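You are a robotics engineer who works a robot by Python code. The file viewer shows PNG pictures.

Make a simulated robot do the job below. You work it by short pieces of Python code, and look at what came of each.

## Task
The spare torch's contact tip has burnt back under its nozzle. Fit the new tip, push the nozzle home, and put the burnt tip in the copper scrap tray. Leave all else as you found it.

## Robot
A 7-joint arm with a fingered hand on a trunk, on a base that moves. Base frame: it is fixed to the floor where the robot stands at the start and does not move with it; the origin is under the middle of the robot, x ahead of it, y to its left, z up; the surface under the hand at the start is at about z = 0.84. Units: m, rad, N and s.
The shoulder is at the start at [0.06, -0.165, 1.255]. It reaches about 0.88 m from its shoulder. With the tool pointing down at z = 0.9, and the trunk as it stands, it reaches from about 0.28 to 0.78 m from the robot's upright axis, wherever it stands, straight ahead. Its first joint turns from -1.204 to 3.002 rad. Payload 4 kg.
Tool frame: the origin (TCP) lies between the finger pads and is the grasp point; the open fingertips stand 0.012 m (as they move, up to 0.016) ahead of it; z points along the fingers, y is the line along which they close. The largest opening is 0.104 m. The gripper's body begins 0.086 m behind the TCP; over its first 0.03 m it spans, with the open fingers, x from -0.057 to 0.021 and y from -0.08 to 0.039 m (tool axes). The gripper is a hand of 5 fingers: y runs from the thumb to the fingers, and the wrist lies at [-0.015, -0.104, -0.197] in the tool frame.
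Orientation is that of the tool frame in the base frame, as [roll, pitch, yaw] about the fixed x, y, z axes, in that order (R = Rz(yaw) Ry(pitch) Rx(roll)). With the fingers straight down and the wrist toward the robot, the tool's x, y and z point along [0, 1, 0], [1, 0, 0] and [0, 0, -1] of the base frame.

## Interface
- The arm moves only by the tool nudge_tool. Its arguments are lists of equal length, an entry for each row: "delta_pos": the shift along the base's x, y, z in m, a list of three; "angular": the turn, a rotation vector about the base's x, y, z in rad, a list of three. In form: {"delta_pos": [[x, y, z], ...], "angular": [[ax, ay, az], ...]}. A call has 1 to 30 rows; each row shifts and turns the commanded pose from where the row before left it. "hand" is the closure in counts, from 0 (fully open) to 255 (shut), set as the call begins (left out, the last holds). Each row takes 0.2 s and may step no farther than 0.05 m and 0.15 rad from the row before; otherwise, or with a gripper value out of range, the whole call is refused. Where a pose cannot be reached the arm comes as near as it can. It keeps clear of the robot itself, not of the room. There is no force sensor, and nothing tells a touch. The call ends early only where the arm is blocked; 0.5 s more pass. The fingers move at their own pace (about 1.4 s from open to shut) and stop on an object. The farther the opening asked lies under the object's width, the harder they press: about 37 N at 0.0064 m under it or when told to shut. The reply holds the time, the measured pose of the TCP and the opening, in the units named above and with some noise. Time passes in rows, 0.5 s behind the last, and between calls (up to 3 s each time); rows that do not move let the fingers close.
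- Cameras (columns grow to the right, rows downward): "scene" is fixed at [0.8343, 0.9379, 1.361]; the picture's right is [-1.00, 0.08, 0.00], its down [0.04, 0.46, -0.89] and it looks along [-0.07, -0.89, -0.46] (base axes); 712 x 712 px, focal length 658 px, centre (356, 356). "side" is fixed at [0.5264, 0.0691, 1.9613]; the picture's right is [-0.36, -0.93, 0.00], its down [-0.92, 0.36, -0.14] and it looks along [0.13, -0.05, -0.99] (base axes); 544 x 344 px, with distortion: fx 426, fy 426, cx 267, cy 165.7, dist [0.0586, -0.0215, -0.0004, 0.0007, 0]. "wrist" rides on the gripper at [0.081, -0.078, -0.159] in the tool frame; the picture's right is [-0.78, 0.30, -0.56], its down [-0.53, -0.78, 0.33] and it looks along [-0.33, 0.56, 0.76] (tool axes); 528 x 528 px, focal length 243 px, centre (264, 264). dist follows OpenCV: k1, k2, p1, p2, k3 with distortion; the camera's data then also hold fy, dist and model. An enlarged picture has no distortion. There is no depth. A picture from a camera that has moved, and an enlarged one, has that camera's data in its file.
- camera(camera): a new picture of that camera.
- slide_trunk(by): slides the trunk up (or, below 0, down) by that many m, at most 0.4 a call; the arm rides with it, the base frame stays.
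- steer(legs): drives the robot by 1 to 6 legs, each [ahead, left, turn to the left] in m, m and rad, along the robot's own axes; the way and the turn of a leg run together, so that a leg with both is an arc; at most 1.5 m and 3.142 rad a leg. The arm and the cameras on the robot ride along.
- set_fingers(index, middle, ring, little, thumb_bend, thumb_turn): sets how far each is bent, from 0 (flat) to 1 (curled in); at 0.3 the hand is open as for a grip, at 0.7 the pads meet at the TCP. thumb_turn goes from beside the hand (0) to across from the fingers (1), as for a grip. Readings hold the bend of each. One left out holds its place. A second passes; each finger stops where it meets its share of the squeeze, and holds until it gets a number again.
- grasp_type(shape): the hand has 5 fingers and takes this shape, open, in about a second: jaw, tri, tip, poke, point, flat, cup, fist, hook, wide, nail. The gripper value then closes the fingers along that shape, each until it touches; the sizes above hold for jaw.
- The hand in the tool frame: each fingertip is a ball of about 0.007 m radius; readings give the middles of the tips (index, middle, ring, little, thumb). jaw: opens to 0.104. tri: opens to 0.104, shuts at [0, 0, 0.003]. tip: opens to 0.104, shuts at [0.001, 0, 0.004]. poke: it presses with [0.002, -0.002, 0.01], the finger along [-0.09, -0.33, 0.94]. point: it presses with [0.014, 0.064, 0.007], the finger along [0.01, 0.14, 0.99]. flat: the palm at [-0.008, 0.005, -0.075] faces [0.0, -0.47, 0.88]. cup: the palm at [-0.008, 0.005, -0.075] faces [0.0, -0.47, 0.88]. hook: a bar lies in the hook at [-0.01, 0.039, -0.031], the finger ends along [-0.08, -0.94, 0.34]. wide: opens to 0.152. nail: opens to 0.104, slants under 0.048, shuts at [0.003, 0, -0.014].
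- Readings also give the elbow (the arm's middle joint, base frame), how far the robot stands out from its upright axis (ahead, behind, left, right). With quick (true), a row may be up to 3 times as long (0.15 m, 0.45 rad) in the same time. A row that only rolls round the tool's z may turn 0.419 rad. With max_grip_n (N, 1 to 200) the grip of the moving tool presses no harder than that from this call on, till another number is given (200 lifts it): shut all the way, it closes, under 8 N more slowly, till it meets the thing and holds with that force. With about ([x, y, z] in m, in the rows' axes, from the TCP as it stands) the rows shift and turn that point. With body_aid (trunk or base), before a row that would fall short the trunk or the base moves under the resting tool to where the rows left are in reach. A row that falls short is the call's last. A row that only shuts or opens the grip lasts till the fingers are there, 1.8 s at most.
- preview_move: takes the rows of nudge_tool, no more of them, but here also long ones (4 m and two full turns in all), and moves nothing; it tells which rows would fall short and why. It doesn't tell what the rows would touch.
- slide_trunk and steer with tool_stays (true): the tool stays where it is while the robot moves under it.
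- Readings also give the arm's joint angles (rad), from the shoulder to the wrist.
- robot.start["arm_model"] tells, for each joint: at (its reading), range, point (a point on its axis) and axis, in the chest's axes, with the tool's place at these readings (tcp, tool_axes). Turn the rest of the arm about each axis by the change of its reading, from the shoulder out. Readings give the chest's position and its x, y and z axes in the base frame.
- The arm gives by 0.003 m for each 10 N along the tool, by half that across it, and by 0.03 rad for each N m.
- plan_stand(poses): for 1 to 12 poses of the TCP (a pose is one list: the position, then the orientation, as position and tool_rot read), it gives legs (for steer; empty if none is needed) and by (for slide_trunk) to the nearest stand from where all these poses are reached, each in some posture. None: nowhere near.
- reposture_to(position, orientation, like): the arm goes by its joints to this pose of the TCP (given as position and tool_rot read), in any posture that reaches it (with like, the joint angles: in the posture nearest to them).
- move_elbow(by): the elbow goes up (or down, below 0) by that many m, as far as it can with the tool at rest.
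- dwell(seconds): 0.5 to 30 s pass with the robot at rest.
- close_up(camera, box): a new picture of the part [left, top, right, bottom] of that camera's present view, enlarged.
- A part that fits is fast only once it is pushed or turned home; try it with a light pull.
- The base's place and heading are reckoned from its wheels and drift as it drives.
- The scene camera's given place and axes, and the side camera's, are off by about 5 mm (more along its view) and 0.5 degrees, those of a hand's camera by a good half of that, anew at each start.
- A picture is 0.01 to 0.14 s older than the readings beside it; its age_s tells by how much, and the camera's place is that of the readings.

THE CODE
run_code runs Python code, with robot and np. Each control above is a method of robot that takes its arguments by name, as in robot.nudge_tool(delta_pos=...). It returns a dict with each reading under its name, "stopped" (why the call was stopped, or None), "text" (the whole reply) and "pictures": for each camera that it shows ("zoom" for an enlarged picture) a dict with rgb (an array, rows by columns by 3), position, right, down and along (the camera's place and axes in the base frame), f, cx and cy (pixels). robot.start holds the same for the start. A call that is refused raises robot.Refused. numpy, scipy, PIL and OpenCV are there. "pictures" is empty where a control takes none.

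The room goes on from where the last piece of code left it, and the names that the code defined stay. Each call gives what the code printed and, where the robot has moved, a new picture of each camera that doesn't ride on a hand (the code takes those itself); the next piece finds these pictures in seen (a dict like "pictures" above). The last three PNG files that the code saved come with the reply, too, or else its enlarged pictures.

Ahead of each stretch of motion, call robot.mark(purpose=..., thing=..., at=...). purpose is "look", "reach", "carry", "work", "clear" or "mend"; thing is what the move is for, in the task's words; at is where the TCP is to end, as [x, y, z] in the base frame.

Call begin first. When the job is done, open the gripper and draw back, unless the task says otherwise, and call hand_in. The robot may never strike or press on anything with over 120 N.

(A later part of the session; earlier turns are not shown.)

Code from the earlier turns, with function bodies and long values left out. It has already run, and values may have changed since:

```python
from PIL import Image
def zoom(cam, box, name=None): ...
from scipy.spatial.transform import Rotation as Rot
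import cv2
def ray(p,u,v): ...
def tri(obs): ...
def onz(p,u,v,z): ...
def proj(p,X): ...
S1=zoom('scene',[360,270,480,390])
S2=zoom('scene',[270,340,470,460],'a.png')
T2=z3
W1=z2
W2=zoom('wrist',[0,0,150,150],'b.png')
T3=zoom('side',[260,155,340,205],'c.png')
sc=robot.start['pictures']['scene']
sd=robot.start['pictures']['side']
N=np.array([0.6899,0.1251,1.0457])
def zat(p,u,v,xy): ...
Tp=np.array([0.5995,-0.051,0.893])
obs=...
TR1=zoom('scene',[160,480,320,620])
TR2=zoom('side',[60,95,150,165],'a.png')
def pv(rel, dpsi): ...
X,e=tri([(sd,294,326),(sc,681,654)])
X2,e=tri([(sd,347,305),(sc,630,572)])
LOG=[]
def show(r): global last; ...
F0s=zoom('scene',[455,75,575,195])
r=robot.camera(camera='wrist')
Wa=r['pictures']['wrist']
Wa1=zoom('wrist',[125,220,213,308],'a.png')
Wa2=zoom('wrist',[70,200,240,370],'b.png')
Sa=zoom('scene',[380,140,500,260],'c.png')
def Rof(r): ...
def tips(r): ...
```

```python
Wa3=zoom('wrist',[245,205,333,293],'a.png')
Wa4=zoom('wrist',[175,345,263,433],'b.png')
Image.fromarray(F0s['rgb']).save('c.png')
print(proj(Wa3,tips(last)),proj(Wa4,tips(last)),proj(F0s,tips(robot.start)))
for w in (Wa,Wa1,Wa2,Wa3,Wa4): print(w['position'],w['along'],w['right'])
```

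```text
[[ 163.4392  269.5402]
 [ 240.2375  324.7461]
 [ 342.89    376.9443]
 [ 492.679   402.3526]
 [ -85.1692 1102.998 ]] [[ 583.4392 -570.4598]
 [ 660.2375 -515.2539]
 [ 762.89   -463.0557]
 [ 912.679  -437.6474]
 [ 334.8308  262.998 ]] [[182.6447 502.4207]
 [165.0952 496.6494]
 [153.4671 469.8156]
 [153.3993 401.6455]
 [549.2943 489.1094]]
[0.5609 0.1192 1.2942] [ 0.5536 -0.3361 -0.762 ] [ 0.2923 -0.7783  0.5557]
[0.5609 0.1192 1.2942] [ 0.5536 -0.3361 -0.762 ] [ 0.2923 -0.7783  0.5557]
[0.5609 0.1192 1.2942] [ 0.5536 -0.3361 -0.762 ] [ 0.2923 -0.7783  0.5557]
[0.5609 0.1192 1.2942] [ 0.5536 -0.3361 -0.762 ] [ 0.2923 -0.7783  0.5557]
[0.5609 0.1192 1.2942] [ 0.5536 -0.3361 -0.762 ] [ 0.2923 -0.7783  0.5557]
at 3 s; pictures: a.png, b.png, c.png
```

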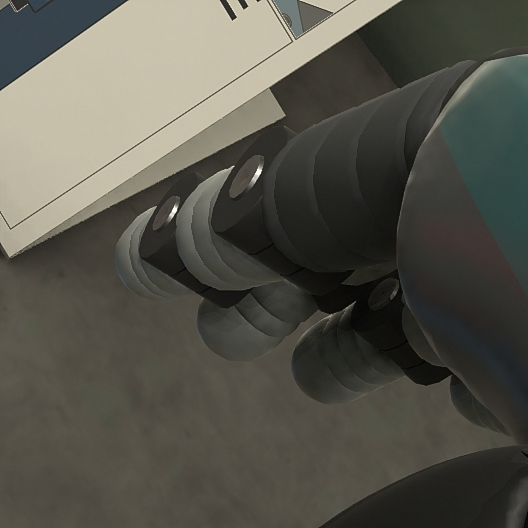

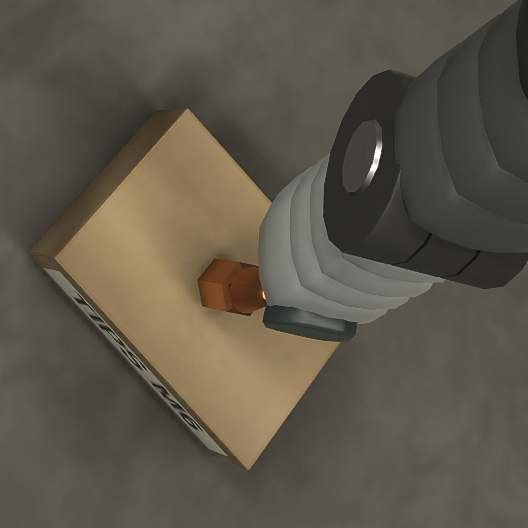

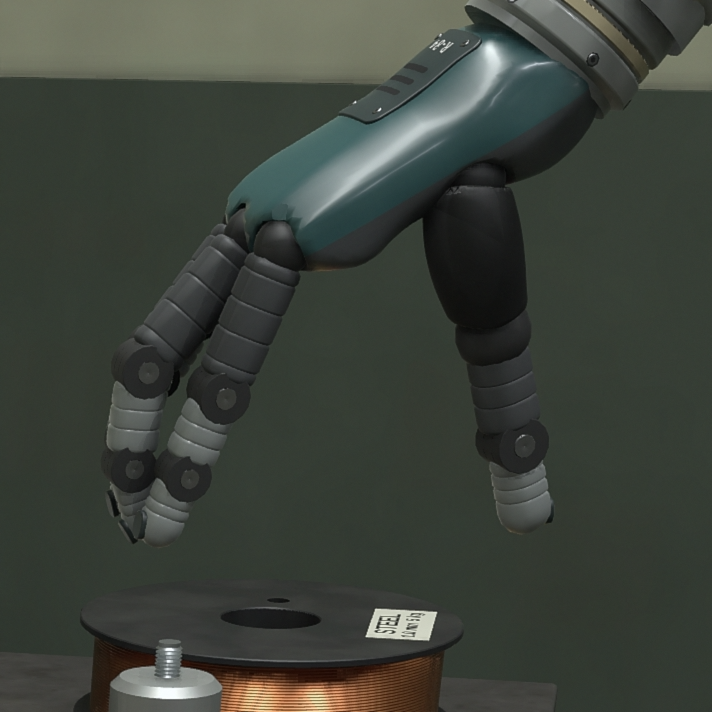

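```python
from scipy.optimize import least_squares
def camR(p):
    M=np.array([p['right'],p['down'],p['along']]).T
    U,_,Vt=np.linalg.svd(M); return U@Vt
def meta(p): return {k:v for k,v in p.items() if k!='rgb'}
OBS=[]  # (cam, picmeta, frame0, name or fixed point, u, v, sigma_px, picgroup)
def add(cam,p,name,u,v,s=1.5,grp=None,f0=False): OBS.append((cam,meta(p),f0,name,u,v,s,grp))
for k,o in obs.items():
    for p,u,v in o:
        if p is W1 or p is W2: add('wrist',p,k[:6],u,v,2,'w0',True)
        elif p is S1 or p is S2: add('scene',p,k[:6],u,v,1.5)
        else: add('side',p,k[:6],u,v,1.0)
add('scene',S1,'noz',327.5,85); add('side',T2,'noz',191,161); add('wrist',Wa1,'noz',275,172,1.5,'wa')
add('scene',S1,'tip',521,360); add('side',T3,'tip',287.5,175.5); add('wrist',W1,'tip',265,185,1.5,'w0',True)
for n,u,v in [('scrL',349,143),('scrR',450,264),('boltC(',357,54)]: add('wrist',Wa1,n,u,v,2,'wa')
for n,u,v in [('boltB(',77,254),('boltA(',228,417),('boltD(',463.5,223.5)]: add('wrist',Wa2,n,u,v,1.2,'wa')
for n,u,v in [('blk nl',56,258),('blk fl',189,109),('blk nr',249,471)]: add('wrist',Wa4,n,u,v,2,'wa')
ta=tips(last); t0=tips(robot.start)
add('scene',Sa,ta[0],113,438,5,'wa'); add('scene',Sa,ta[4],602,408,5,'wa')
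add('scene',F0s,t0[0],162,524,5,'w0',True); add('scene',F0s,t0[4],523,508,5,'w0',True)
for i,(u,v) in {0:(160,257),1:(238,320),2:(335,362)}.items(): add('wristself',Wa3,ta[i],u,v,8)
add('wristself',Wa4,ta[4],325,257,8)
LM0={'noz':N,'tip':Tp}
for k,o in obs.items(): LM0[k[:6]]=tri(o)[0]
def solve(verbose=True):
    names=sorted({o[3] for o in OBS if isinstance(o[3],str)}); grps=sorted({o[7] for o in OBS if o[7]})
    def unpack(x):
        d={'scene':x[0:6],'side':x[6:12],'wrist':x[12:18],'drift':x[18:21]}
        d['L']={n:x[21+3*i:24+3*i] for i,n in enumerate(names)}
        k=21+3*len(names); d['G']={g:x[k+6*i:k+6*i+6] for i,g in enumerate(grps)}
        return d
    def res(x,split=False):
        d=unpack(x); out=[]
        Rd=Rot.from_rotvec([0,0,d['drift'][2]]).as_matrix(); td=np.array([*d['drift'][:2],0])
        for cam,p,f0,name,u,v,s,g in OBS:
            R=camR(p); c=np.array(p['position'],float)
            X=d['L'][name] if isinstance(name,str) else np.array(name)
            if cam in('scene','side'):
                e=d[cam]; c=c+R@e[3:]; R=R@Rot.from_rotvec(e[:3]).as_matrix()
                c=Rd@c+td; R=Rd@R
                if not isinstance(name,str):
                    if g: X=X+d['G'][g][3:]
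                    if f0: X=Rd@X+td
            else:
                e=d['wrist']; c=c+R@e[3:]; R=R@Rot.from_rotvec(e[:3]).as_matrix()
                if g:
                    Rg=Rot.from_rotvec(d['G'][g][:3]).as_matrix(); c=c+d['G'][g][3:]+(Rg-np.eye(3))@(-0.19*R[:,2]); R=Rg@R
                if f0: c=Rd@c+td; R=Rd@R
            q=R.T@(X-c)
            out+= [(p['cx']+p['f']*q[0]/q[2]-u)/s,(p['cy']+p['f']*q[1]/q[2]-v)/s]
        if split: return np.array(out).reshape(-1,2)
        for cam in('scene','side'): out+=list(d[cam][:3]/0.008)+list(d[cam][3:]/np.array([.005,.005,.008]))
        out+=list(d['wrist'][:3]/0.005)+list(d['wrist'][3:]/0.003)+list(d['drift']/np.array([.008,.008,.01]))
        for g in grps: out+=list(d['G'][g][:3]/0.002)+list(d['G'][g][3:]/0.0005)
        return np.array(out)
    x0=np.concatenate([np.zeros(21)]+[LM0[n] for n in names]+[np.zeros(6*len(grps))])
    s=least_squares(res,x0,x_scale=0.001); d=unpack(s.x)
    C=np.linalg.inv(s.jac.T@s.jac); sd_=unpack(np.sqrt(np.diag(C)))
    if verbose:
        print('cost',s.cost,len(OBS))
        for k in('scene','side','wrist','drift'): print(k,d[k])
        for n in names: print(n,d['L'][n],sd_['L'][n])
        rr=res(s.x,True)
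        for o,r_ in zip(OBS,rr):
            if np.abs(r_).max()>1.8: print('  big',o[0],o[3],o[7],r_)
    return d
CAL=solve()
def fix(p,cam):
    q=dict(p); R=camR(p); c=np.array(p['position'],float); e=CAL[cam]
    c=c+R@e[3:]; R=R@Rot.from_rotvec(e[:3]).as_matrix()
    if cam!='wrist':
        Rd=Rot.from_rotvec([0,0,CAL['drift'][2]]).as_matrix(); c=Rd@c+np.array([*CAL['drift'][:2],0]); R=Rd@R
    q.update(position=c,right=R[:,0],down=R[:,1],along=R[:,2]); return q
```

```text
cost 9.791673001358314 50
scene [ 0.0001  0.0001  0.0092  0.0022 -0.0083 -0.0068]
side [-0.0001  0.0011 -0.0027 -0.0016  0.0001 -0.0028]
wrist [-0.0005 -0.0004  0.003   0.0009  0.0015  0.0014]
drift [-0.0044 -0.0082 -0.0018]
blk fl [ 0.6297 -0.0345  0.8654] [0.0011 0.0013 0.0016]
blk fr [ 0.6011 -0.1083  0.8654] [0.0012 0.0015 0.0016]
blk nl [ 0.5835 -0.0165  0.8657] [0.0011 0.0014 0.0016]
blk nr [ 0.5548 -0.0902  0.8657] [0.0012 0.0015 0.0016]
boltA( [0.6316 0.0781 0.8564] [0.0012 0.0013 0.0018]
boltB( [0.6708 0.1801 0.8556] [0.0013 0.0014 0.0019]
boltC( [0.8382 0.1147 0.8571] [0.0016 0.0015 0.002 ]
boltD( [0.7978 0.0126 0.8565] [0.0016 0.0015 0.0025]
noz [0.6832 0.1163 1.055 ] [0.0009 0.001  0.0011]
scrL [0.7752 0.1039 0.9153] [0.0013 0.0013 0.0017]
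scrR [0.7591 0.0629 0.9153] [0.0012 0.0013 0.0016]
tip [ 0.5924 -0.0622  0.8997] [0.0011 0.0014 0.0015]
at 3 s; pictures: none, as the robot has not moved
```

```python
def Rpsi(psi): return Rot.from_euler('xyz',[np.pi,0,psi]).as_matrix()
CMD={'p':np.array(last['position']),'R':Rof(last)}
def rows_from(poses):
    dp=[];da=[];p=CMD['p'];R=CMD['R']
    for q,Q in poses:
        dp.append([float(v) for v in q-p]); da.append([float(v) for v in Rot.from_matrix(Q@R.T).as_rotvec()]); p,R=q,Q
    return dp,da
def run(poses,**kw):
    dp,da=rows_from(poses)
    r=robot.nudge_tool(delta_pos=dp,angular=da,**kw)
    CMD['p'],CMD['R']=np.array(poses[-1][0]),poses[-1][1]
    show(r)
    print('   meas-cmd',np.array(r['position'])-CMD['p'],Rot.from_matrix(Rof(r)@CMD['R'].T).as_rotvec())
    return r
def ease(n):
    t=np.arange(1,n+1)/n; return 0.5*t+0.5*(0.5-0.5*np.cos(np.pi*t))
def line(p1,R1=None,n=5,p0=None,R0=None):
    p0=CMD['p'] if p0 is None else np.array(p0); R0=CMD['R'] if R0 is None else R0
    R1=R0 if R1 is None else R1
    rv=Rot.from_matrix(R1@R0.T).as_rotvec()
    return [(p0+(np.array(p1)-p0)*s,Rot.from_rotvec(rv*s).as_matrix()@R0) for s in ease(n)]
def curve(pts,R1=None,n=10,rad=0.03):
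    # polyline with rounded corners, from the commanded pose
    P=[CMD['p']]+[np.array(q,float) for q in pts]; path=[P[0]]
    for i in range(1,len(P)-1):
        a,b,c=P[i-1],P[i],P[i+1]; r_=rad[i-1] if hasattr(rad,'__len__') else rad
        ra=min(r_,0.5*np.linalg.norm(a-b)); rc=min(r_,0.5*np.linalg.norm(c-b))
        A=b+(a-b)/np.linalg.norm(a-b)*ra; C=b+(c-b)/np.linalg.norm(c-b)*rc
        path+=[(1-t)**2*A+2*t*(1-t)*b+t*t*C for t in np.linspace(0,1,15)]
    path.append(P[-1]); path=np.array(path)
    L=np.r_[0,np.cumsum(np.linalg.norm(np.diff(path,axis=0),axis=1))]
    R0=CMD['R']; R1=R0 if R1 is None else R1; rv=Rot.from_matrix(R1@R0.T).as_rotvec()
    return [(np.array([np.interp(s*L[-1],L,path[:,k]) for k in range(3)]),Rot.from_rotvec(rv*s).as_matrix()@R0) for s in ease(n)]
S1c=fix(S1,'scene'); Nn=CAL['L']['noz']
for nm,(u,v) in dict(top=(327.5,85),taper_end=(322,195),collar_top=(314.5,424),collar_bot=(313,474)).items(): print(nm,zat(S1c,u,v,Nn))
print('table',zat(S1c,577,612,CAL['L']['blk nl']),zat(S1c,402,590,CAL['L']['blk fl']))
robot.mark(purpose='reach',thing='nozzle of the spare torch',at=[0.683,0.118,1.015])
r=show(robot.grasp_type(shape='tri')); print(r['fingertips'],r['bend'])
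r=run(curve([[0.683,0.118,1.10],[0.683,0.118,1.07]],Rpsi(np.pi/2),n=6,rad=0.02))
Wb=robot.camera(camera='wrist')['pictures']['wrist']; Image.fromarray(Wb['rgb']).save('a.png')
uv=proj(fix(Wb,'wrist'),Nn); print(uv)
Wb1=zoom('wrist',[int(uv[0])-60,int(uv[1])-35,int(uv[0])+28,int(uv[1])+53],'b.png')
Sb=zoom('scene',[355,210,475,330],'c.png')
print(proj(fix(Wb1,'wrist'),Nn), proj(fix(Sb,'scene'),tips(last)))
```

```text
top [0.6832 0.1163 1.055 ]
taper_end [0.6835 0.1163 1.0283]
collar_top [0.6834 0.1163 0.9703]
collar_bot [0.6834 0.1163 0.9572]
table [ 0.583  -0.0164  0.8423] [ 0.6295 -0.0344  0.8421]
{'time_s': 3.5, 'position': [0.6387, 0.0422, 1.1347], 'tool_rot': [-3.138, -0.002, 1.565], 'width': 0.1021, 'stopped': None}
[[0.0082, 0.0579, 0.0025], [-0.0088, 0.0593, 0.0045], [-0.0252, -0.0072, -0.052], [-0.0375, -0.0094, -0.0555], [-0.0004, -0.0594, 0.0022]] [0.31, 0.3, 0.93, 0.92, 0.3, 0.97]
{'time_s': 5.9, 'position': [0.6832, 0.12, 1.0679], 'tool_rot': [-3.138, -0.002, 1.565], 'width': 0.1021, 'stopped': None}
   meas-cmd [ 0.0002  0.002  -0.0021] [ 0.002   0.0036 -0.0058]
[251.1245 312.6776]
[360.747  214.0658] [[106.3059 426.1841]
 [ 92.3037 408.0224]
 [380.9617 117.9905]
 [378.6015  74.4788]
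 [627.6504 391.3598]]
at 6 s; pictures: scene, side, a.png, b.png, c.png
```

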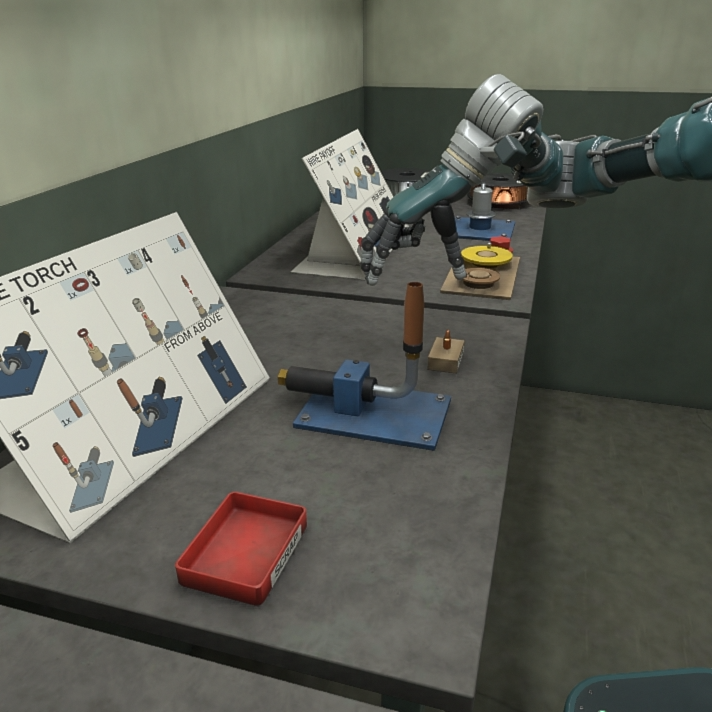

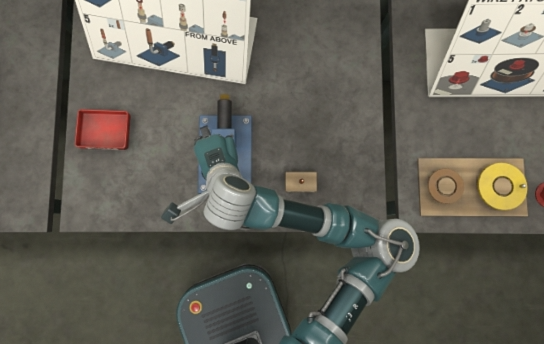

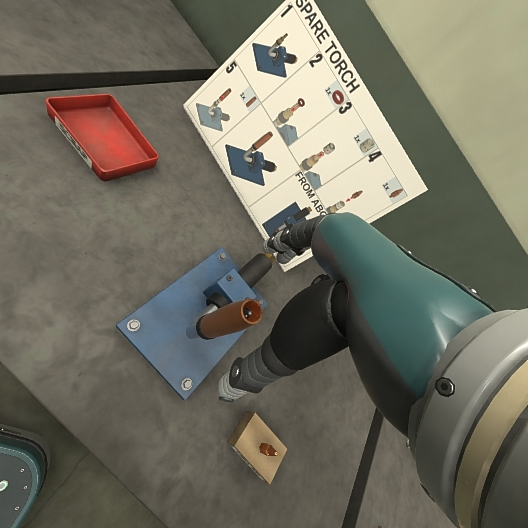

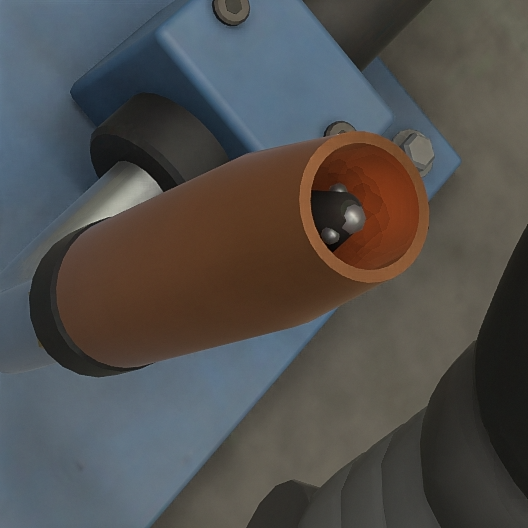

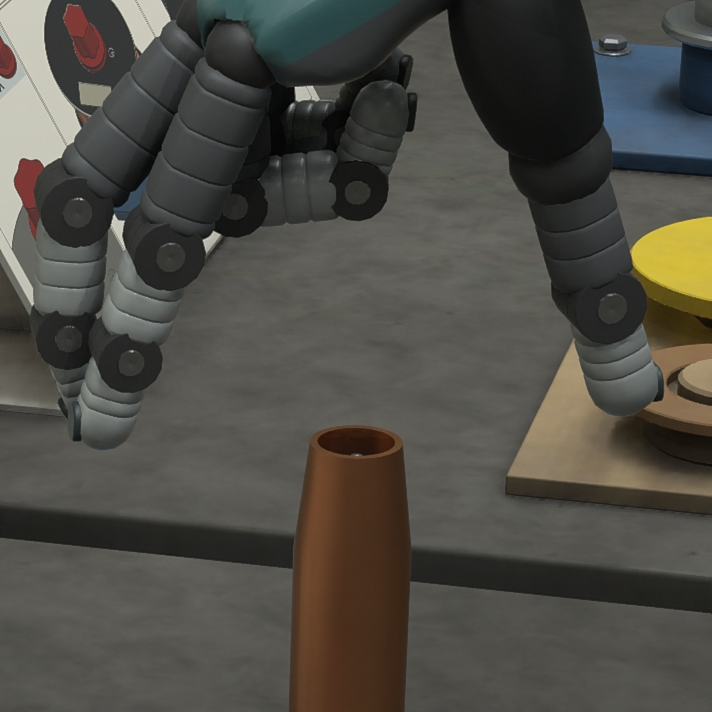

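```python
Wb2=zoom('wrist',[110,305,210,405],'a.png')
Wb3=zoom('wrist',[215,403,303,491],'b.png')
Wb4=zoom('wrist',[35,70,165,200],'c.png')
for n in ('boltA(','boltB('): print(proj(fix(Wb2,'wrist'),CAL['L'][n]))
for n in ('tip','blk nl','blk nr','blk fl','blk fr'): print(n,proj(fix(Wb3,'wrist'),CAL['L'][n]))
for n in ('scrL','boltD('): print(proj(fix(Wb1,'wrist'),CAL['L'][n]))
print(Wb['position'],Wb1['position'],Wb4['position']); print(last['text'])
```

```text
[408.6928 421.3932]
[122.177  111.6066]
tip [365.3682 308.0246]
blk nl [115.0286 263.5536]
blk nr [328.6055 495.6173]
blk fl [239.2776  62.407 ]
blk fr [432.483  279.7887]
[229.7081   9.678 ]
[416.6076 155.209 ]
[0.6066 0.1986 1.2285] [0.6066 0.1986 1.2285] [0.6066 0.1986 1.2285]
time_s: 5.9
position: [0.6832, 0.12, 1.0679]
tool_rot: [-3.138, -0.002, 1.565]
width: 0.1021
shape: tri
bend: [0.31, 0.3, 0.95, 0.96, 0.3, 0.97]
fingertips: [[0.0082, 0.0579, 0.0025], [-0.0088, 0.0593, 0.0045], [-0.0254, -0.0068, -0.0548], [-0.0365, -0.0079, -0.0615], [0.0004, -0.06, 0.0021]]
joint angles: [0.813, 1.031, -0.63, 2.248, -2.244, 1.604, -2.257]
elbow: [0.4004, -0.129, 1.1407]
joints allow a turn about the tool's z of: [5.411, -0.524]
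trunk travel left (down, up): [-0.75, 0.16]
robot x, y, heading: [0.1976, 0.3229, -0.0]
stands out: [0.561, 0.24, 0.24, 0.533]
chest position: [0.2018, 0.3186, 1.2559]
chest axes: [[1.0, -0.0039, -0.0019], [0.0039, 1.0, 0.003], [0.0019, -0.003, 1.0]]
at 6 s; pictures: a.png, b.png, c.png
```

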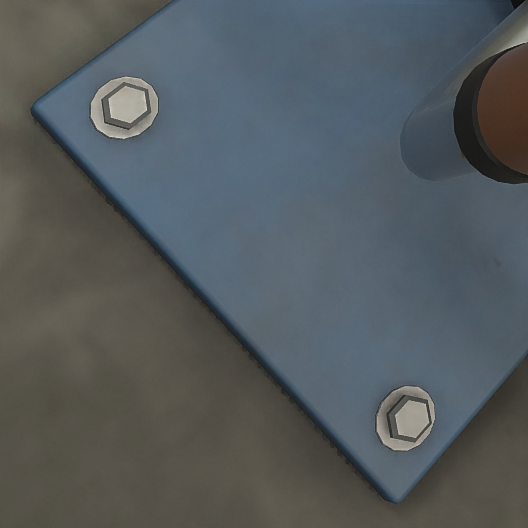

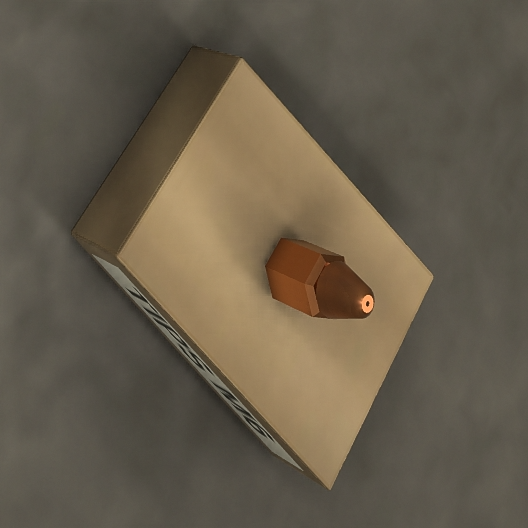

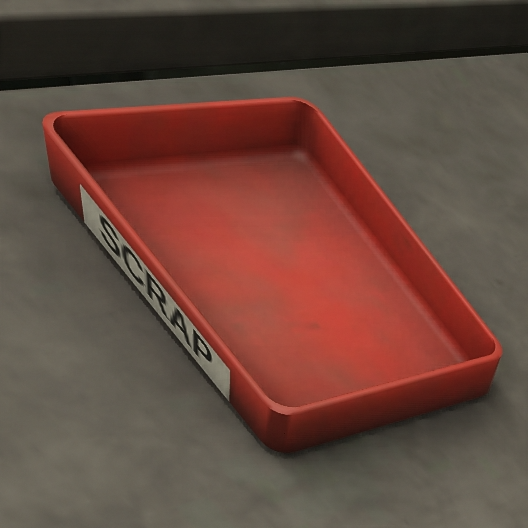

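```python
for i in range(3):
    r=robot.camera(camera='wrist'); print(r['text'][:200].replace('\n',' | '), r['pictures']['wrist']['position'])
add('wrist',Wb1,'noz',364.5,206.5,1.5,'wb'); add('wrist',Wb1,'scrL',231,7,2,'wb'); add('wrist',Wb1,'boltD(',419,150,2,'wb')
add('wrist',Wb2,'boltB(',127,104,1.5,'wb'); add('wrist',Wb2,'boltA(',412.5,418,1.5,'wb')
for n,u,v in [('tip',367.5,303.5),('blk nl',117,259),('blk nr',331,490),('blk fl',242,58),('blk fr',434,276)]: add('wrist',Wb3,n,u,v,1.5,'wb')
tb=tips(last)
add('scene',Sb,tb[0],104,420,5,'wb'); add('scene',Sb,tb[4],621,383,5,'wb')
CAL=solve()
for nm,o in dict(a=[(fix(TR1,'scene'),322,102),(fix(TR2,'side'),381,83),(fix(Wb4,'wrist'),500,352)],b=[(fix(TR1,'scene'),646,170),(fix(TR2,'side'),368,260),(fix(Wb4,'wrist'),280,412)],c=[(fix(TR1,'scene'),440,521),(fix(TR2,'side'),128,251),(fix(Wb4,'wrist'),48,116)],d=[(fix(TR1,'scene'),73,425),(fix(TR2,'side'),144,76),(fix(Wb4,'wrist'),306,100)]).items(): print(nm,tri(o))
```

```text
taken [0.6066 0.1986 1.2285]
taken [0.6066 0.1986 1.2285]
taken [0.6066 0.1986 1.2285]
cost 17.289703337360592 62
scene [ 0.001   0.0001  0.0105  0.0017 -0.007  -0.0078]
side [ 0.0006  0.0004 -0.0019 -0.0012  0.0006 -0.0037]
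wrist [-0.0005  0.0002  0.0045  0.0003  0.0018  0.0011]
drift [-0.0047 -0.0073 -0.0033]
blk fl [ 0.6298 -0.0342  0.865 ] [0.001  0.0012 0.0013]
blk fr [ 0.601  -0.1081  0.865 ] [0.0011 0.0014 0.0014]
blk nl [ 0.5835 -0.0161  0.8652] [0.001  0.0012 0.0013]
blk nr [ 0.5548 -0.0898  0.8652] [0.0011 0.0014 0.0014]
boltA( [0.6319 0.0783 0.8561] [0.0009 0.0011 0.0015]
boltB( [0.6718 0.1806 0.8553] [0.001  0.0011 0.0016]
boltC( [0.8389 0.1147 0.8569] [0.0012 0.0013 0.0017]
boltD( [0.7987 0.0126 0.8559] [0.0013 0.0012 0.0019]
noz [0.6836 0.1165 1.0547] [0.0006 0.0008 0.0008]
scrL [0.7756 0.104  0.9148] [0.001  0.001  0.0013]
scrR [0.7595 0.063  0.915 ] [0.001  0.0011 0.0013]
tip [ 0.5923 -0.0619  0.8994] [0.001  0.0012 0.0012]
a (array([0.9294, 0.2955, 0.8683]), [0.001, 0.001, 0.0009])
b (array([0.8423, 0.3323, 0.8684]), [0.0003, 0.0009, 0.0009])
c (array([0.8917, 0.4473, 0.8698]), [0.0015, 0.0002, 0.0015])
d (array([0.9778, 0.4103, 0.8699]), [0.0012, 0.0009, 0.0004])
at 6 s; pictures: none, as the robot has not moved
```

```python
PAIRS=[(robot.start,meta(W1)),(LOG[0],meta(Wa)),(LOG[1],meta(Wa)),(LOG[2],meta(Wb))]
for r,w in PAIRS:
    R=Rof(r); print(R.T@(w['position']-np.array(r['position'])), (R.T@camR(w)).T.ravel())
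am=robot.start['arm_model']
def fk(q,r):
    T=np.eye(4)
    for i in range(7):
        a=np.array(am['axis'][i]);a/=np.linalg.norm(a);p=np.array(am['point'][i]);R=Rot.from_rotvec(a*(q[i]-am['at'][i])).as_matrix()
        M=np.eye(4);M[:3,:3]=R;M[:3,3]=p-R@p;T=T@M
    Rc=np.array(r['chest axes']).T; pc=np.array(r['chest position'])
    return pc+Rc@(T[:3,:3]@np.array(am['tcp'])+T[:3,3]), Rc@T[:3,:3]@np.array(am['tool_axes']).T
for r,w in PAIRS: print(fk(r['joint angles'],r)[0],r['position'])
```

```text
[ 0.079  -0.0793 -0.1599] [-0.7763  0.2958 -0.5567 -0.5353 -0.7757  0.3342 -0.333   0.5575  0.7605]
[ 0.0795 -0.0784 -0.1576] [-0.7755  0.2948 -0.5583 -0.5355 -0.7755  0.3343 -0.3344  0.5583  0.7593]
[ 0.0769 -0.0788 -0.1591] [-0.7755  0.2948 -0.5583 -0.5355 -0.7755  0.3343 -0.3344  0.5583  0.7593]
[ 0.0785 -0.0776 -0.1602] [-0.7753  0.295  -0.5584 -0.536  -0.775   0.3348 -0.334   0.5589  0.759 ]
[ 0.4391 -0.2751  1.1366] [0.4423, -0.2771, 1.134]
[0.637  0.0429 1.1366] [0.6383, 0.0396, 1.1362]
[0.6383 0.0446 1.1363] [0.6387, 0.0422, 1.1347]
[0.6817 0.1235 1.0713] [0.6832, 0.12, 1.0679]
at 6 s; pictures: none, as the robot has not moved
```

```python
MT=np.array([0.081,-0.078,-0.159])
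MR=Rot.from_matrix([Rof(r).T@camR(w) for r,w in PAIRS]).mean().as_matrix()
def pose(w):
    R=camR(w)@MR.T; return np.array(w['position'])-R@MT, R
def tipsw(w,r):
    p,R=pose(w); return p+np.array(r['fingertips'])@R.T
OBS[:]=[o for o in OBS if isinstance(o[3],str)]
ta=tipsw(Wa,LOG[0]); t0=tipsw(W1,robot.start); tb=tipsw(Wb,LOG[2])
add('scene',Sa,ta[0],113,438,5,'wa'); add('scene',Sa,ta[4],602,408,5,'wa')
add('scene',F0s,t0[0],162,524,5,'w0',True); add('scene',F0s,t0[4],523,508,5,'w0',True)
for i,(u,v) in {0:(160,257),1:(238,320),2:(335,362)}.items(): add('wristself',Wa3,ta[i],u,v,8)
add('wristself',Wa4,ta[4],325,257,8)
add('scene',Sb,tb[0],104,420,5,'wb'); add('scene',Sb,tb[4],621,383,5,'wb')
CAL=solve()
print(pose(Wb)[0],CMD['p'],Rot.from_matrix(pose(Wb)[1]).as_euler('xyz'))
```

```text
cost 12.18961171292904 62
scene [ 0.0019  0.0014  0.0098  0.0015 -0.0071 -0.0047]
side [ 0.0001  0.0016 -0.0017 -0.0003  0.0006 -0.0028]
wrist [-0.0013  0.0004  0.0039  0.0011  0.0028  0.0016]
drift [-0.004  -0.0069 -0.0031]
blk fl [ 0.6292 -0.0356  0.8653] [0.0009 0.0012 0.0013]
blk fr [ 0.6004 -0.1093  0.8655] [0.0011 0.0014 0.0014]
blk nl [ 0.5829 -0.0175  0.8656] [0.0009 0.0012 0.0013]
blk nr [ 0.5543 -0.0911  0.8657] [0.0011 0.0014 0.0014]
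boltA( [0.6312 0.0768 0.8563] [0.0009 0.0011 0.0015]
boltB( [0.6712 0.179  0.8554] [0.001  0.0011 0.0016]
boltC( [0.8381 0.1132 0.857 ] [0.0012 0.0013 0.0017]
boltD( [0.7978 0.0112 0.8561] [0.0013 0.0012 0.0019]
noz [0.6831 0.1152 1.0545] [0.0006 0.0008 0.0008]
scrL [0.7749 0.1025 0.9148] [0.001  0.001  0.0013]
scrR [0.7588 0.0615 0.915 ] [0.001  0.0011 0.0013]
tip [ 0.5918 -0.0632  0.8997] [0.001  0.0012 0.0012]
[0.6837 0.1174 1.0691] [0.683 0.118 1.07 ] [-3.1387 -0.0017  1.5654]
at 6 s; pictures: none, as the robot has not moved
```

```python
def wcam():
    w=robot.camera(camera='wrist')['pictures']['wrist']; p,R=pose(w)
    print('   campose',p,'-cmd',p-CMD['p'],'rot err',Rot.from_matrix(R@CMD['R'].T).as_rotvec()); return w
def hold(n=1): return [(CMD['p'].copy(),CMD['R'].copy())]*n
def zoomat(cam,X,half=None,name=None,w=None):
    base={'scene':sc,'side':sd}.get(cam) if cam!='wrist' else (w or robot.camera(camera='wrist')['pictures']['wrist'])
    u,v=proj(fix(base,cam),X); half=half or {'scene':60,'wrist':44,'side':45}[cam]
    H,W=base['rgb'].shape[:2]; hv=half if cam!='side' else int(half*344/544)
    u=int(np.clip(u,half,W-half)); v=int(np.clip(v,hv,H-hv))
    return zoom(cam,[u-half,v-hv,u+half,v+hv],name)
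r=run(line([0.6826,0.1160,1.016],n=6),hand=130)
r=run(hold(1),hand=255); print(r['fingertips'],r['bend'])
Wc=wcam()
Wc1=zoomat('wrist',CMD['p'],60,'a.png',Wc); Sc=zoomat('scene',CMD['p'],60,'b.png')
```

```text
{'time_s': 7.5, 'position': [0.6834, 0.1191, 1.0149], 'tool_rot': [-3.138, -0.002, 1.566], 'width': 0.0503, 'stopped': None}
   meas-cmd [ 0.0008  0.0031 -0.0011] [ 0.002   0.0036 -0.0048]
{'time_s': 9.7, 'position': [0.6827, 0.1193, 1.015], 'tool_rot': [-3.138, -0.002, 1.566], 'width': 0.0119, 'stopped': None}
   meas-cmd [ 0.0001  0.0033 -0.001 ] [ 0.002   0.0036 -0.0048]
[[0.0104, 0.0079, 0.0029], [-0.0093, 0.0168, 0.0039], [-0.0241, -0.0075, -0.0626], [-0.036, -0.008, -0.0673], [0.0007, -0.016, 0.0025]] [0.7, 0.63, 0.99, 1.0, 0.62, 1.0]
   campose [0.6844 0.1201 1.0145] -cmd [ 0.0018  0.0041 -0.0015] rot err [ 0.0029  0.0024 -0.005 ]
at 10 s; pictures: scene, side, a.png, b.png
```

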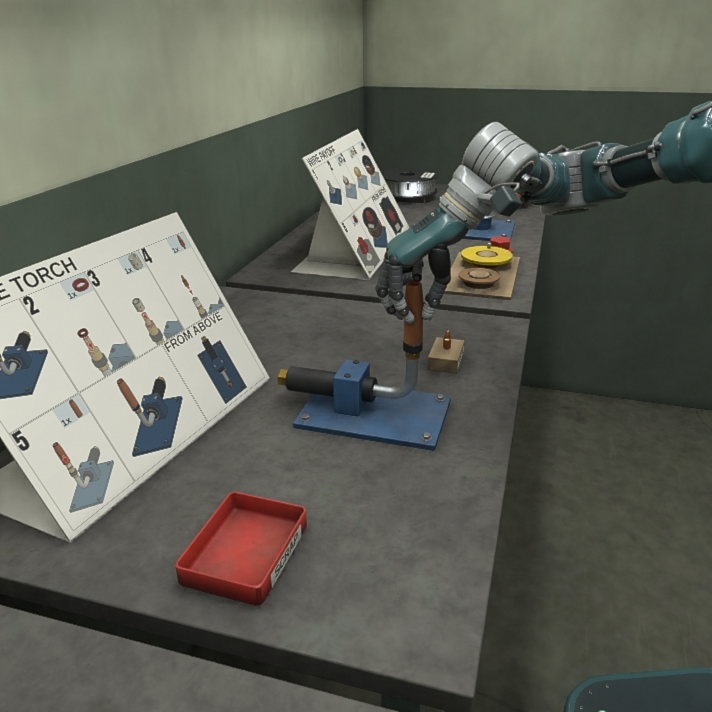

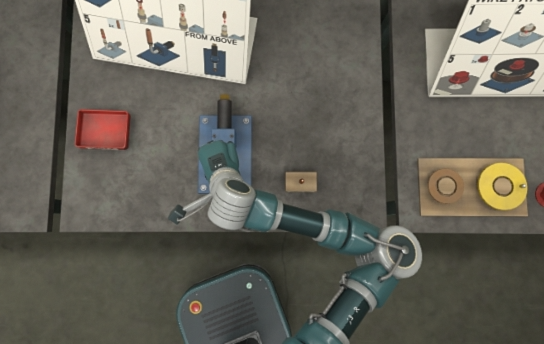

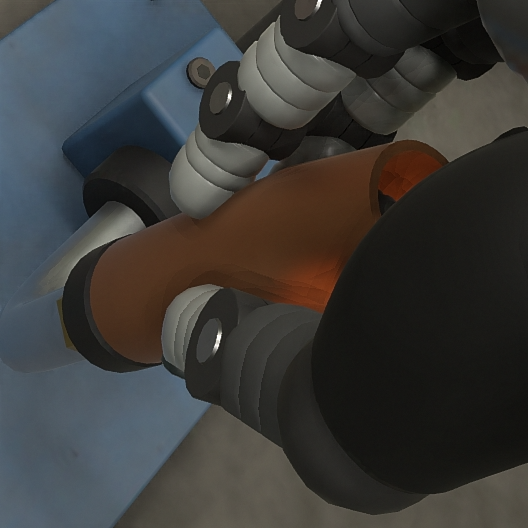

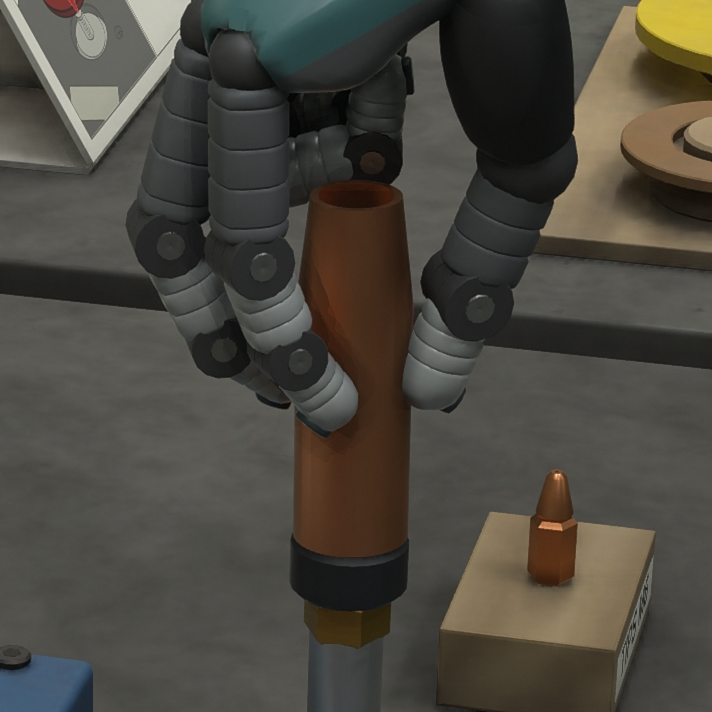

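```python
Wc2=zoom('wrist',[80,320,200,440],'a.png')
for n in ('boltA(','boltB('): print(proj(fix(Wc2,'wrist'),CAL['L'][n]))
print(proj(fix(Wc1,'wrist'),CAL['L']['scrL']))
def circ(c,r,n=40,R=np.eye(3)):
    t=np.linspace(0,2*np.pi,n); return np.array(c)+np.c_[r*np.cos(t),r*np.sin(t),0*t]@R.T
def overlay(p,cam,curves,name,pts=(),sc_=1):
    im=cv2.resize(p['rgb'],None,fx=sc_,fy=sc_,interpolation=cv2.INTER_CUBIC).copy(); q=fix(p,cam) if cam else p
    for c in curves: cv2.polylines(im,[np.round(((proj(q,c)+0.5)*sc_-0.5)*16).astype(np.int32)],False,(0,255,0),1,cv2.LINE_AA,4)
    for X in pts:
        u,v=(proj(q,X)+0.5)*sc_-0.5; cv2.drawMarker(im,(int(round(u)),int(round(v))),(0,255,255),cv2.MARKER_CROSS,9,1)
    Image.fromarray(im).save(name)
Nn=CAL['L']['noz']
cs=[circ(Nn,0.0105),circ(Nn-[0,0,0.027],0.013),circ(Nn-[0,0,0.085],0.013)]
overlay(Wc1,'wrist',cs,'b.png',tipsw(Wc,last)); overlay(Sc,'scene',cs,'c.png',tipsw(Wc,last))
```

```text
[544.8036 298.5998]
[274.8859   1.1956]
[204.4564  78.6142]
at 10 s; pictures: a.png, b.png, c.png
```

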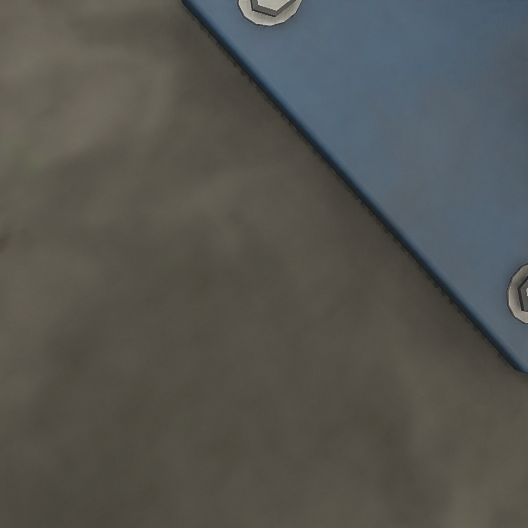

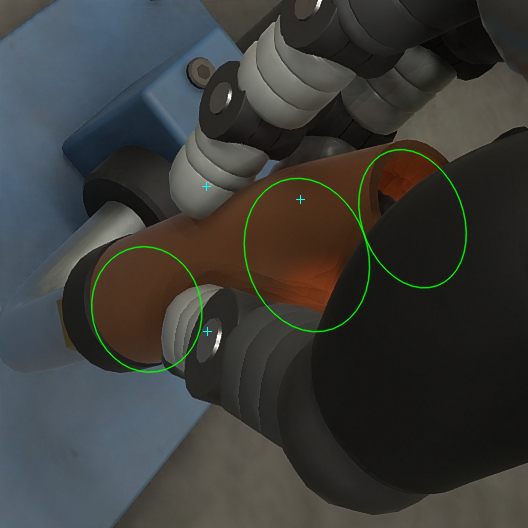

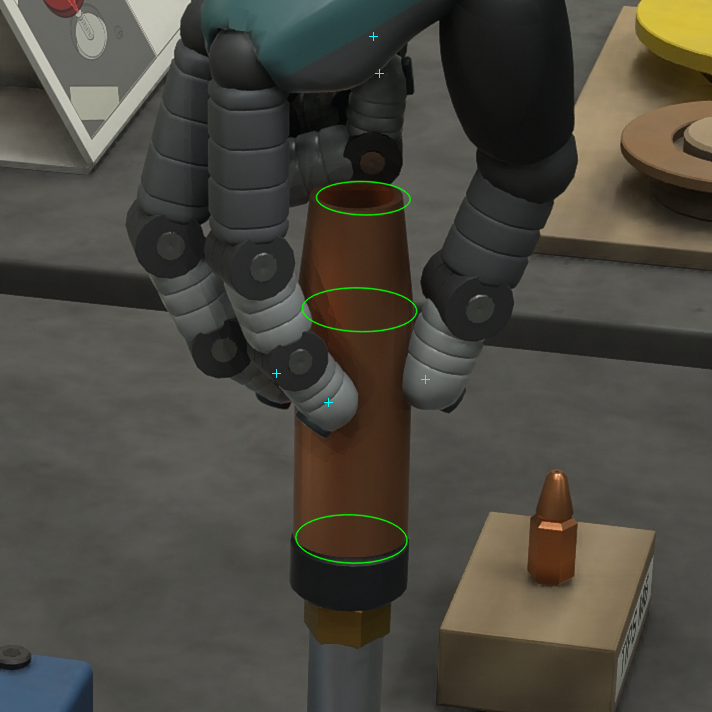

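```python
robot.mark(purpose='mend',thing='nozzle: centre the grip',at=[0.683,0.115,1.015])
c=CMD['p'].copy()
r=run(hold(1)+line(c+[0,-0.0040,0],n=2),hand=165)
print(r['fingertips'])
r=run(hold(1),hand=255); print(r['fingertips'],r['bend'])
Wd=wcam()
Wd1=zoomat('wrist',CMD['p'],60,None,Wd); Sd=zoomat('scene',CMD['p'],60)
overlay(Wd1,'wrist',cs,'b.png',tipsw(Wd,last)); overlay(Sd,'scene',cs,'c.png',tipsw(Wd,last))
```

```text
{'time_s': 11.6, 'position': [0.6848, 0.1166, 1.0156], 'tool_rot': [-3.138, -0.002, 1.566], 'width': 0.0375, 'stopped': None}
   meas-cmd [ 0.0022  0.0046 -0.0004] [ 0.002   0.0036 -0.0048]
[[0.0094, 0.0257, 0.0043], [-0.0083, 0.0254, 0.0042], [-0.0251, -0.0064, -0.0562], [-0.0359, -0.008, -0.0628], [-0.0001, -0.026, 0.0028]]
{'time_s': 13.2, 'position': [0.683, 0.1153, 1.015], 'tool_rot': [-3.14, 0.0, 1.565], 'width': 0.0156, 'stopped': None}
   meas-cmd [ 0.0004  0.0033 -0.001 ] [ 0.      0.0016 -0.0058]
[[0.0093, 0.0144, 0.0053], [-0.0095, 0.0153, 0.0023], [-0.0254, -0.0073, -0.0612], [-0.0358, -0.0069, -0.0672], [0.0005, -0.0168, 0.0023]] [0.64, 0.64, 0.99, 1.0, 0.61, 1.0]
   campose [0.6835 0.1139 1.014 ] -cmd [ 0.0009  0.0019 -0.002 ] rot err [ 0.0005  0.0032 -0.007 ]
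at 13 s; pictures: scene, side, b.png, c.png
```

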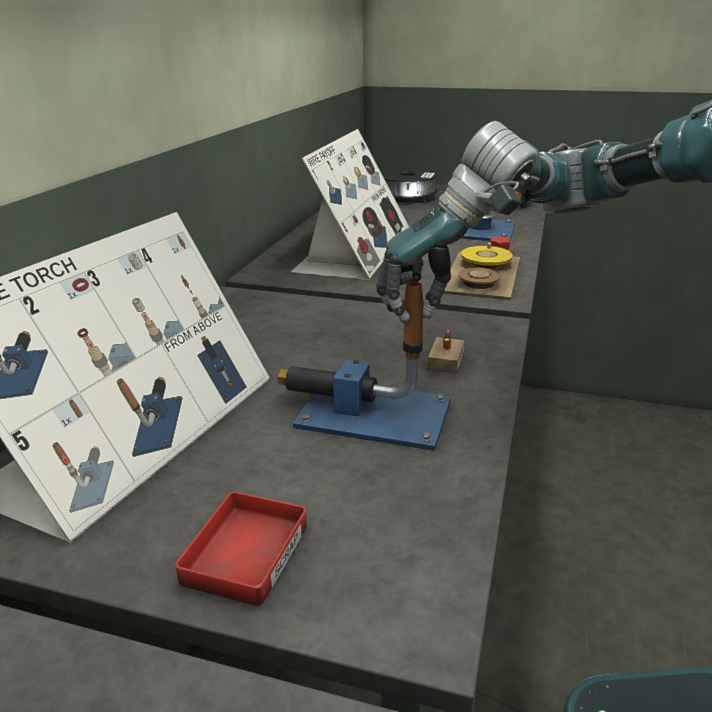

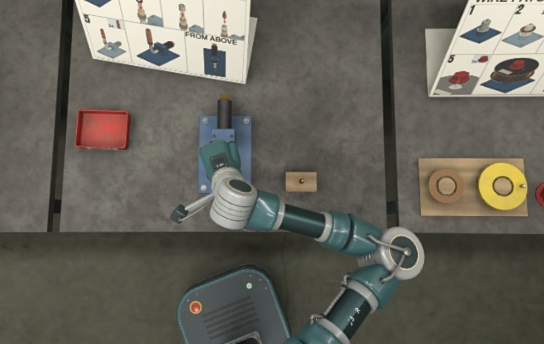

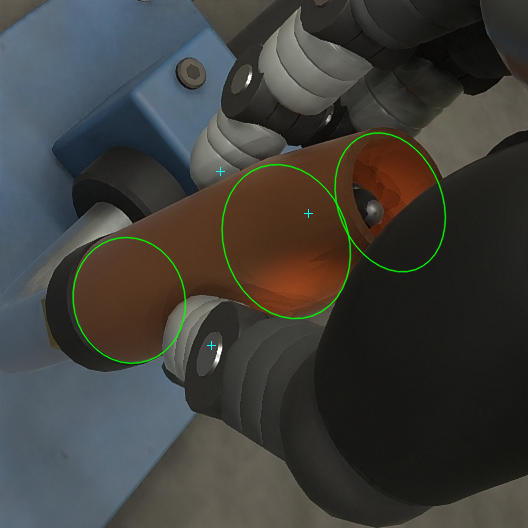

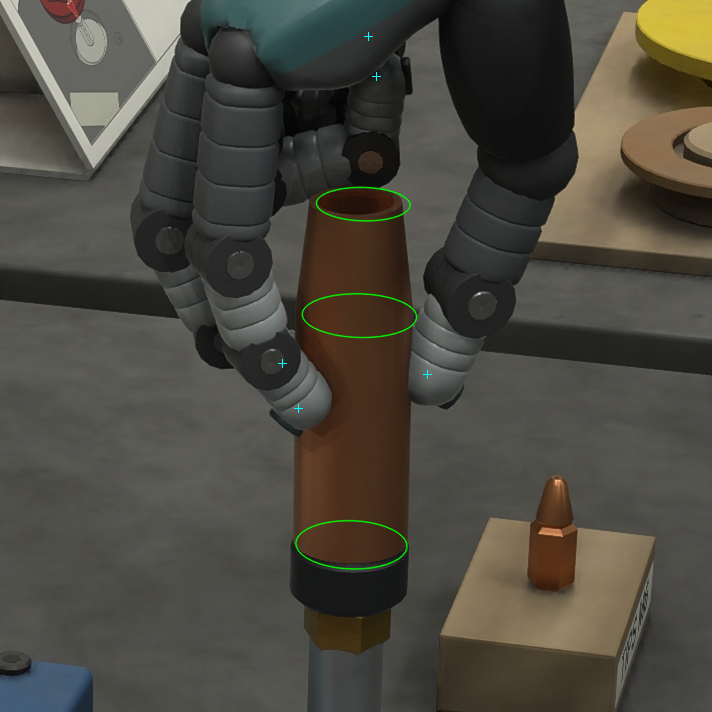

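```python
robot.mark(purpose='work',thing='nozzle: pull it off the torch',at=[0.683,0.115,1.115])
c=CMD['p'].copy(); NOZ_GRIP=c.copy()
r=run(line(c+[0,0,0.025],n=6)); print(r['fingertips'],r['bend'])
We=wcam()
We1=zoomat('wrist',CMD['p']-[0,0,0.02],60,'b.png',We); Se=zoomat('scene',c,60,'c.png')
```

```text
{'time_s': 14.9, 'position': [0.6824, 0.1148, 1.0397], 'tool_rot': [3.14, -0.002, 1.573], 'width': 0.0138, 'stopped': None}
   meas-cmd [-0.0002  0.0028 -0.0013] [ 0.002  -0.0016  0.0022]
[[0.0089, 0.0141, 0.0033], [-0.008, 0.016, 0.0047], [-0.0245, -0.0047, -0.0662], [-0.0369, -0.0066, -0.0693], [-0.0019, -0.0173, 0.001]] [0.65, 0.63, 1.0, 1.0, 0.62, 1.0]
   campose [0.6815 0.1137 1.0398] -cmd [-0.0011  0.0017 -0.0012] rot err [0.0021 0.0037 0.0021]
at 15 s; pictures: scene, side, b.png, c.png
```

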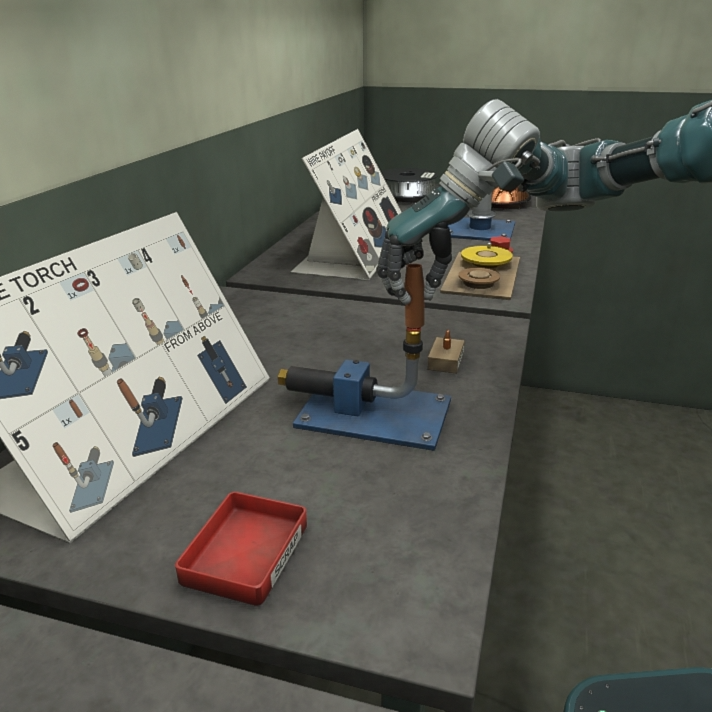

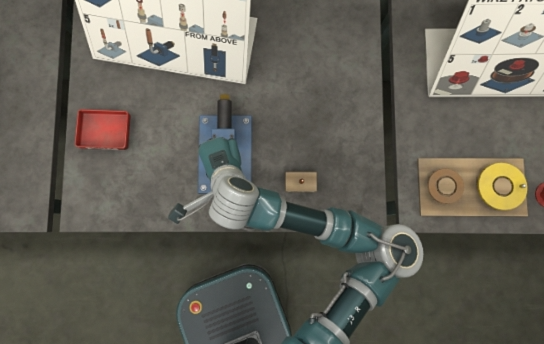

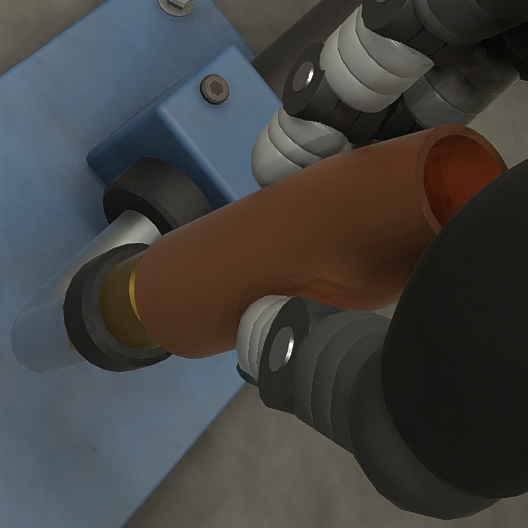

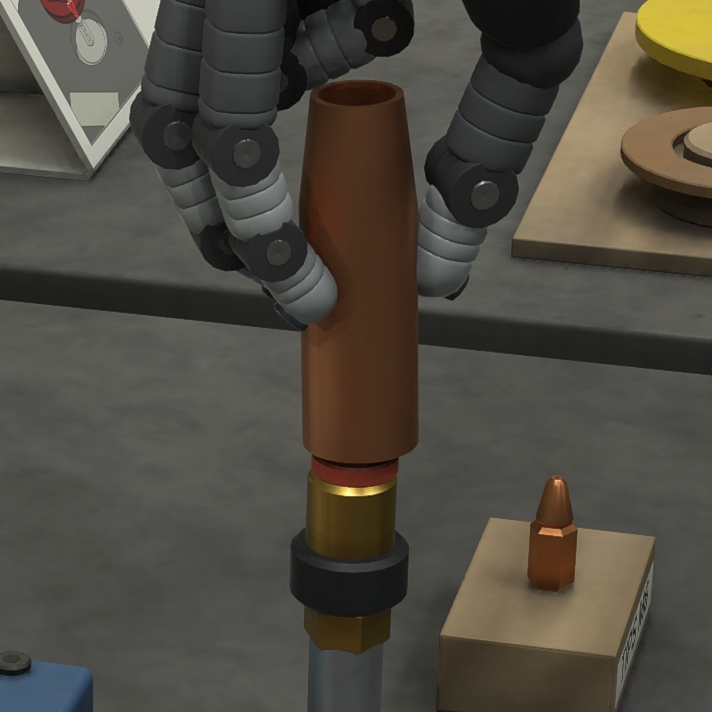

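```python
def crop(p,box,k,name):
    im=p['rgb'][box[1]:box[3],box[0]:box[2]]; im=cv2.resize(im,None,fx=k,fy=k,interpolation=cv2.INTER_CUBIC)
    im=np.clip(255*(im/255.)**0.75,0,255).astype(np.uint8); Image.fromarray(im).save(name)
crop(Se,[270,400,450,580],4,'a.png')
We2=zoomat('wrist',CMD['p']-[0,0,0.045],44,'b.png',We)
We3=zoomat('wrist',CMD['p']+[0,0,0.03],44,'c.png',We)
```

```text
at 15 s; pictures: a.png, b.png, c.png
```

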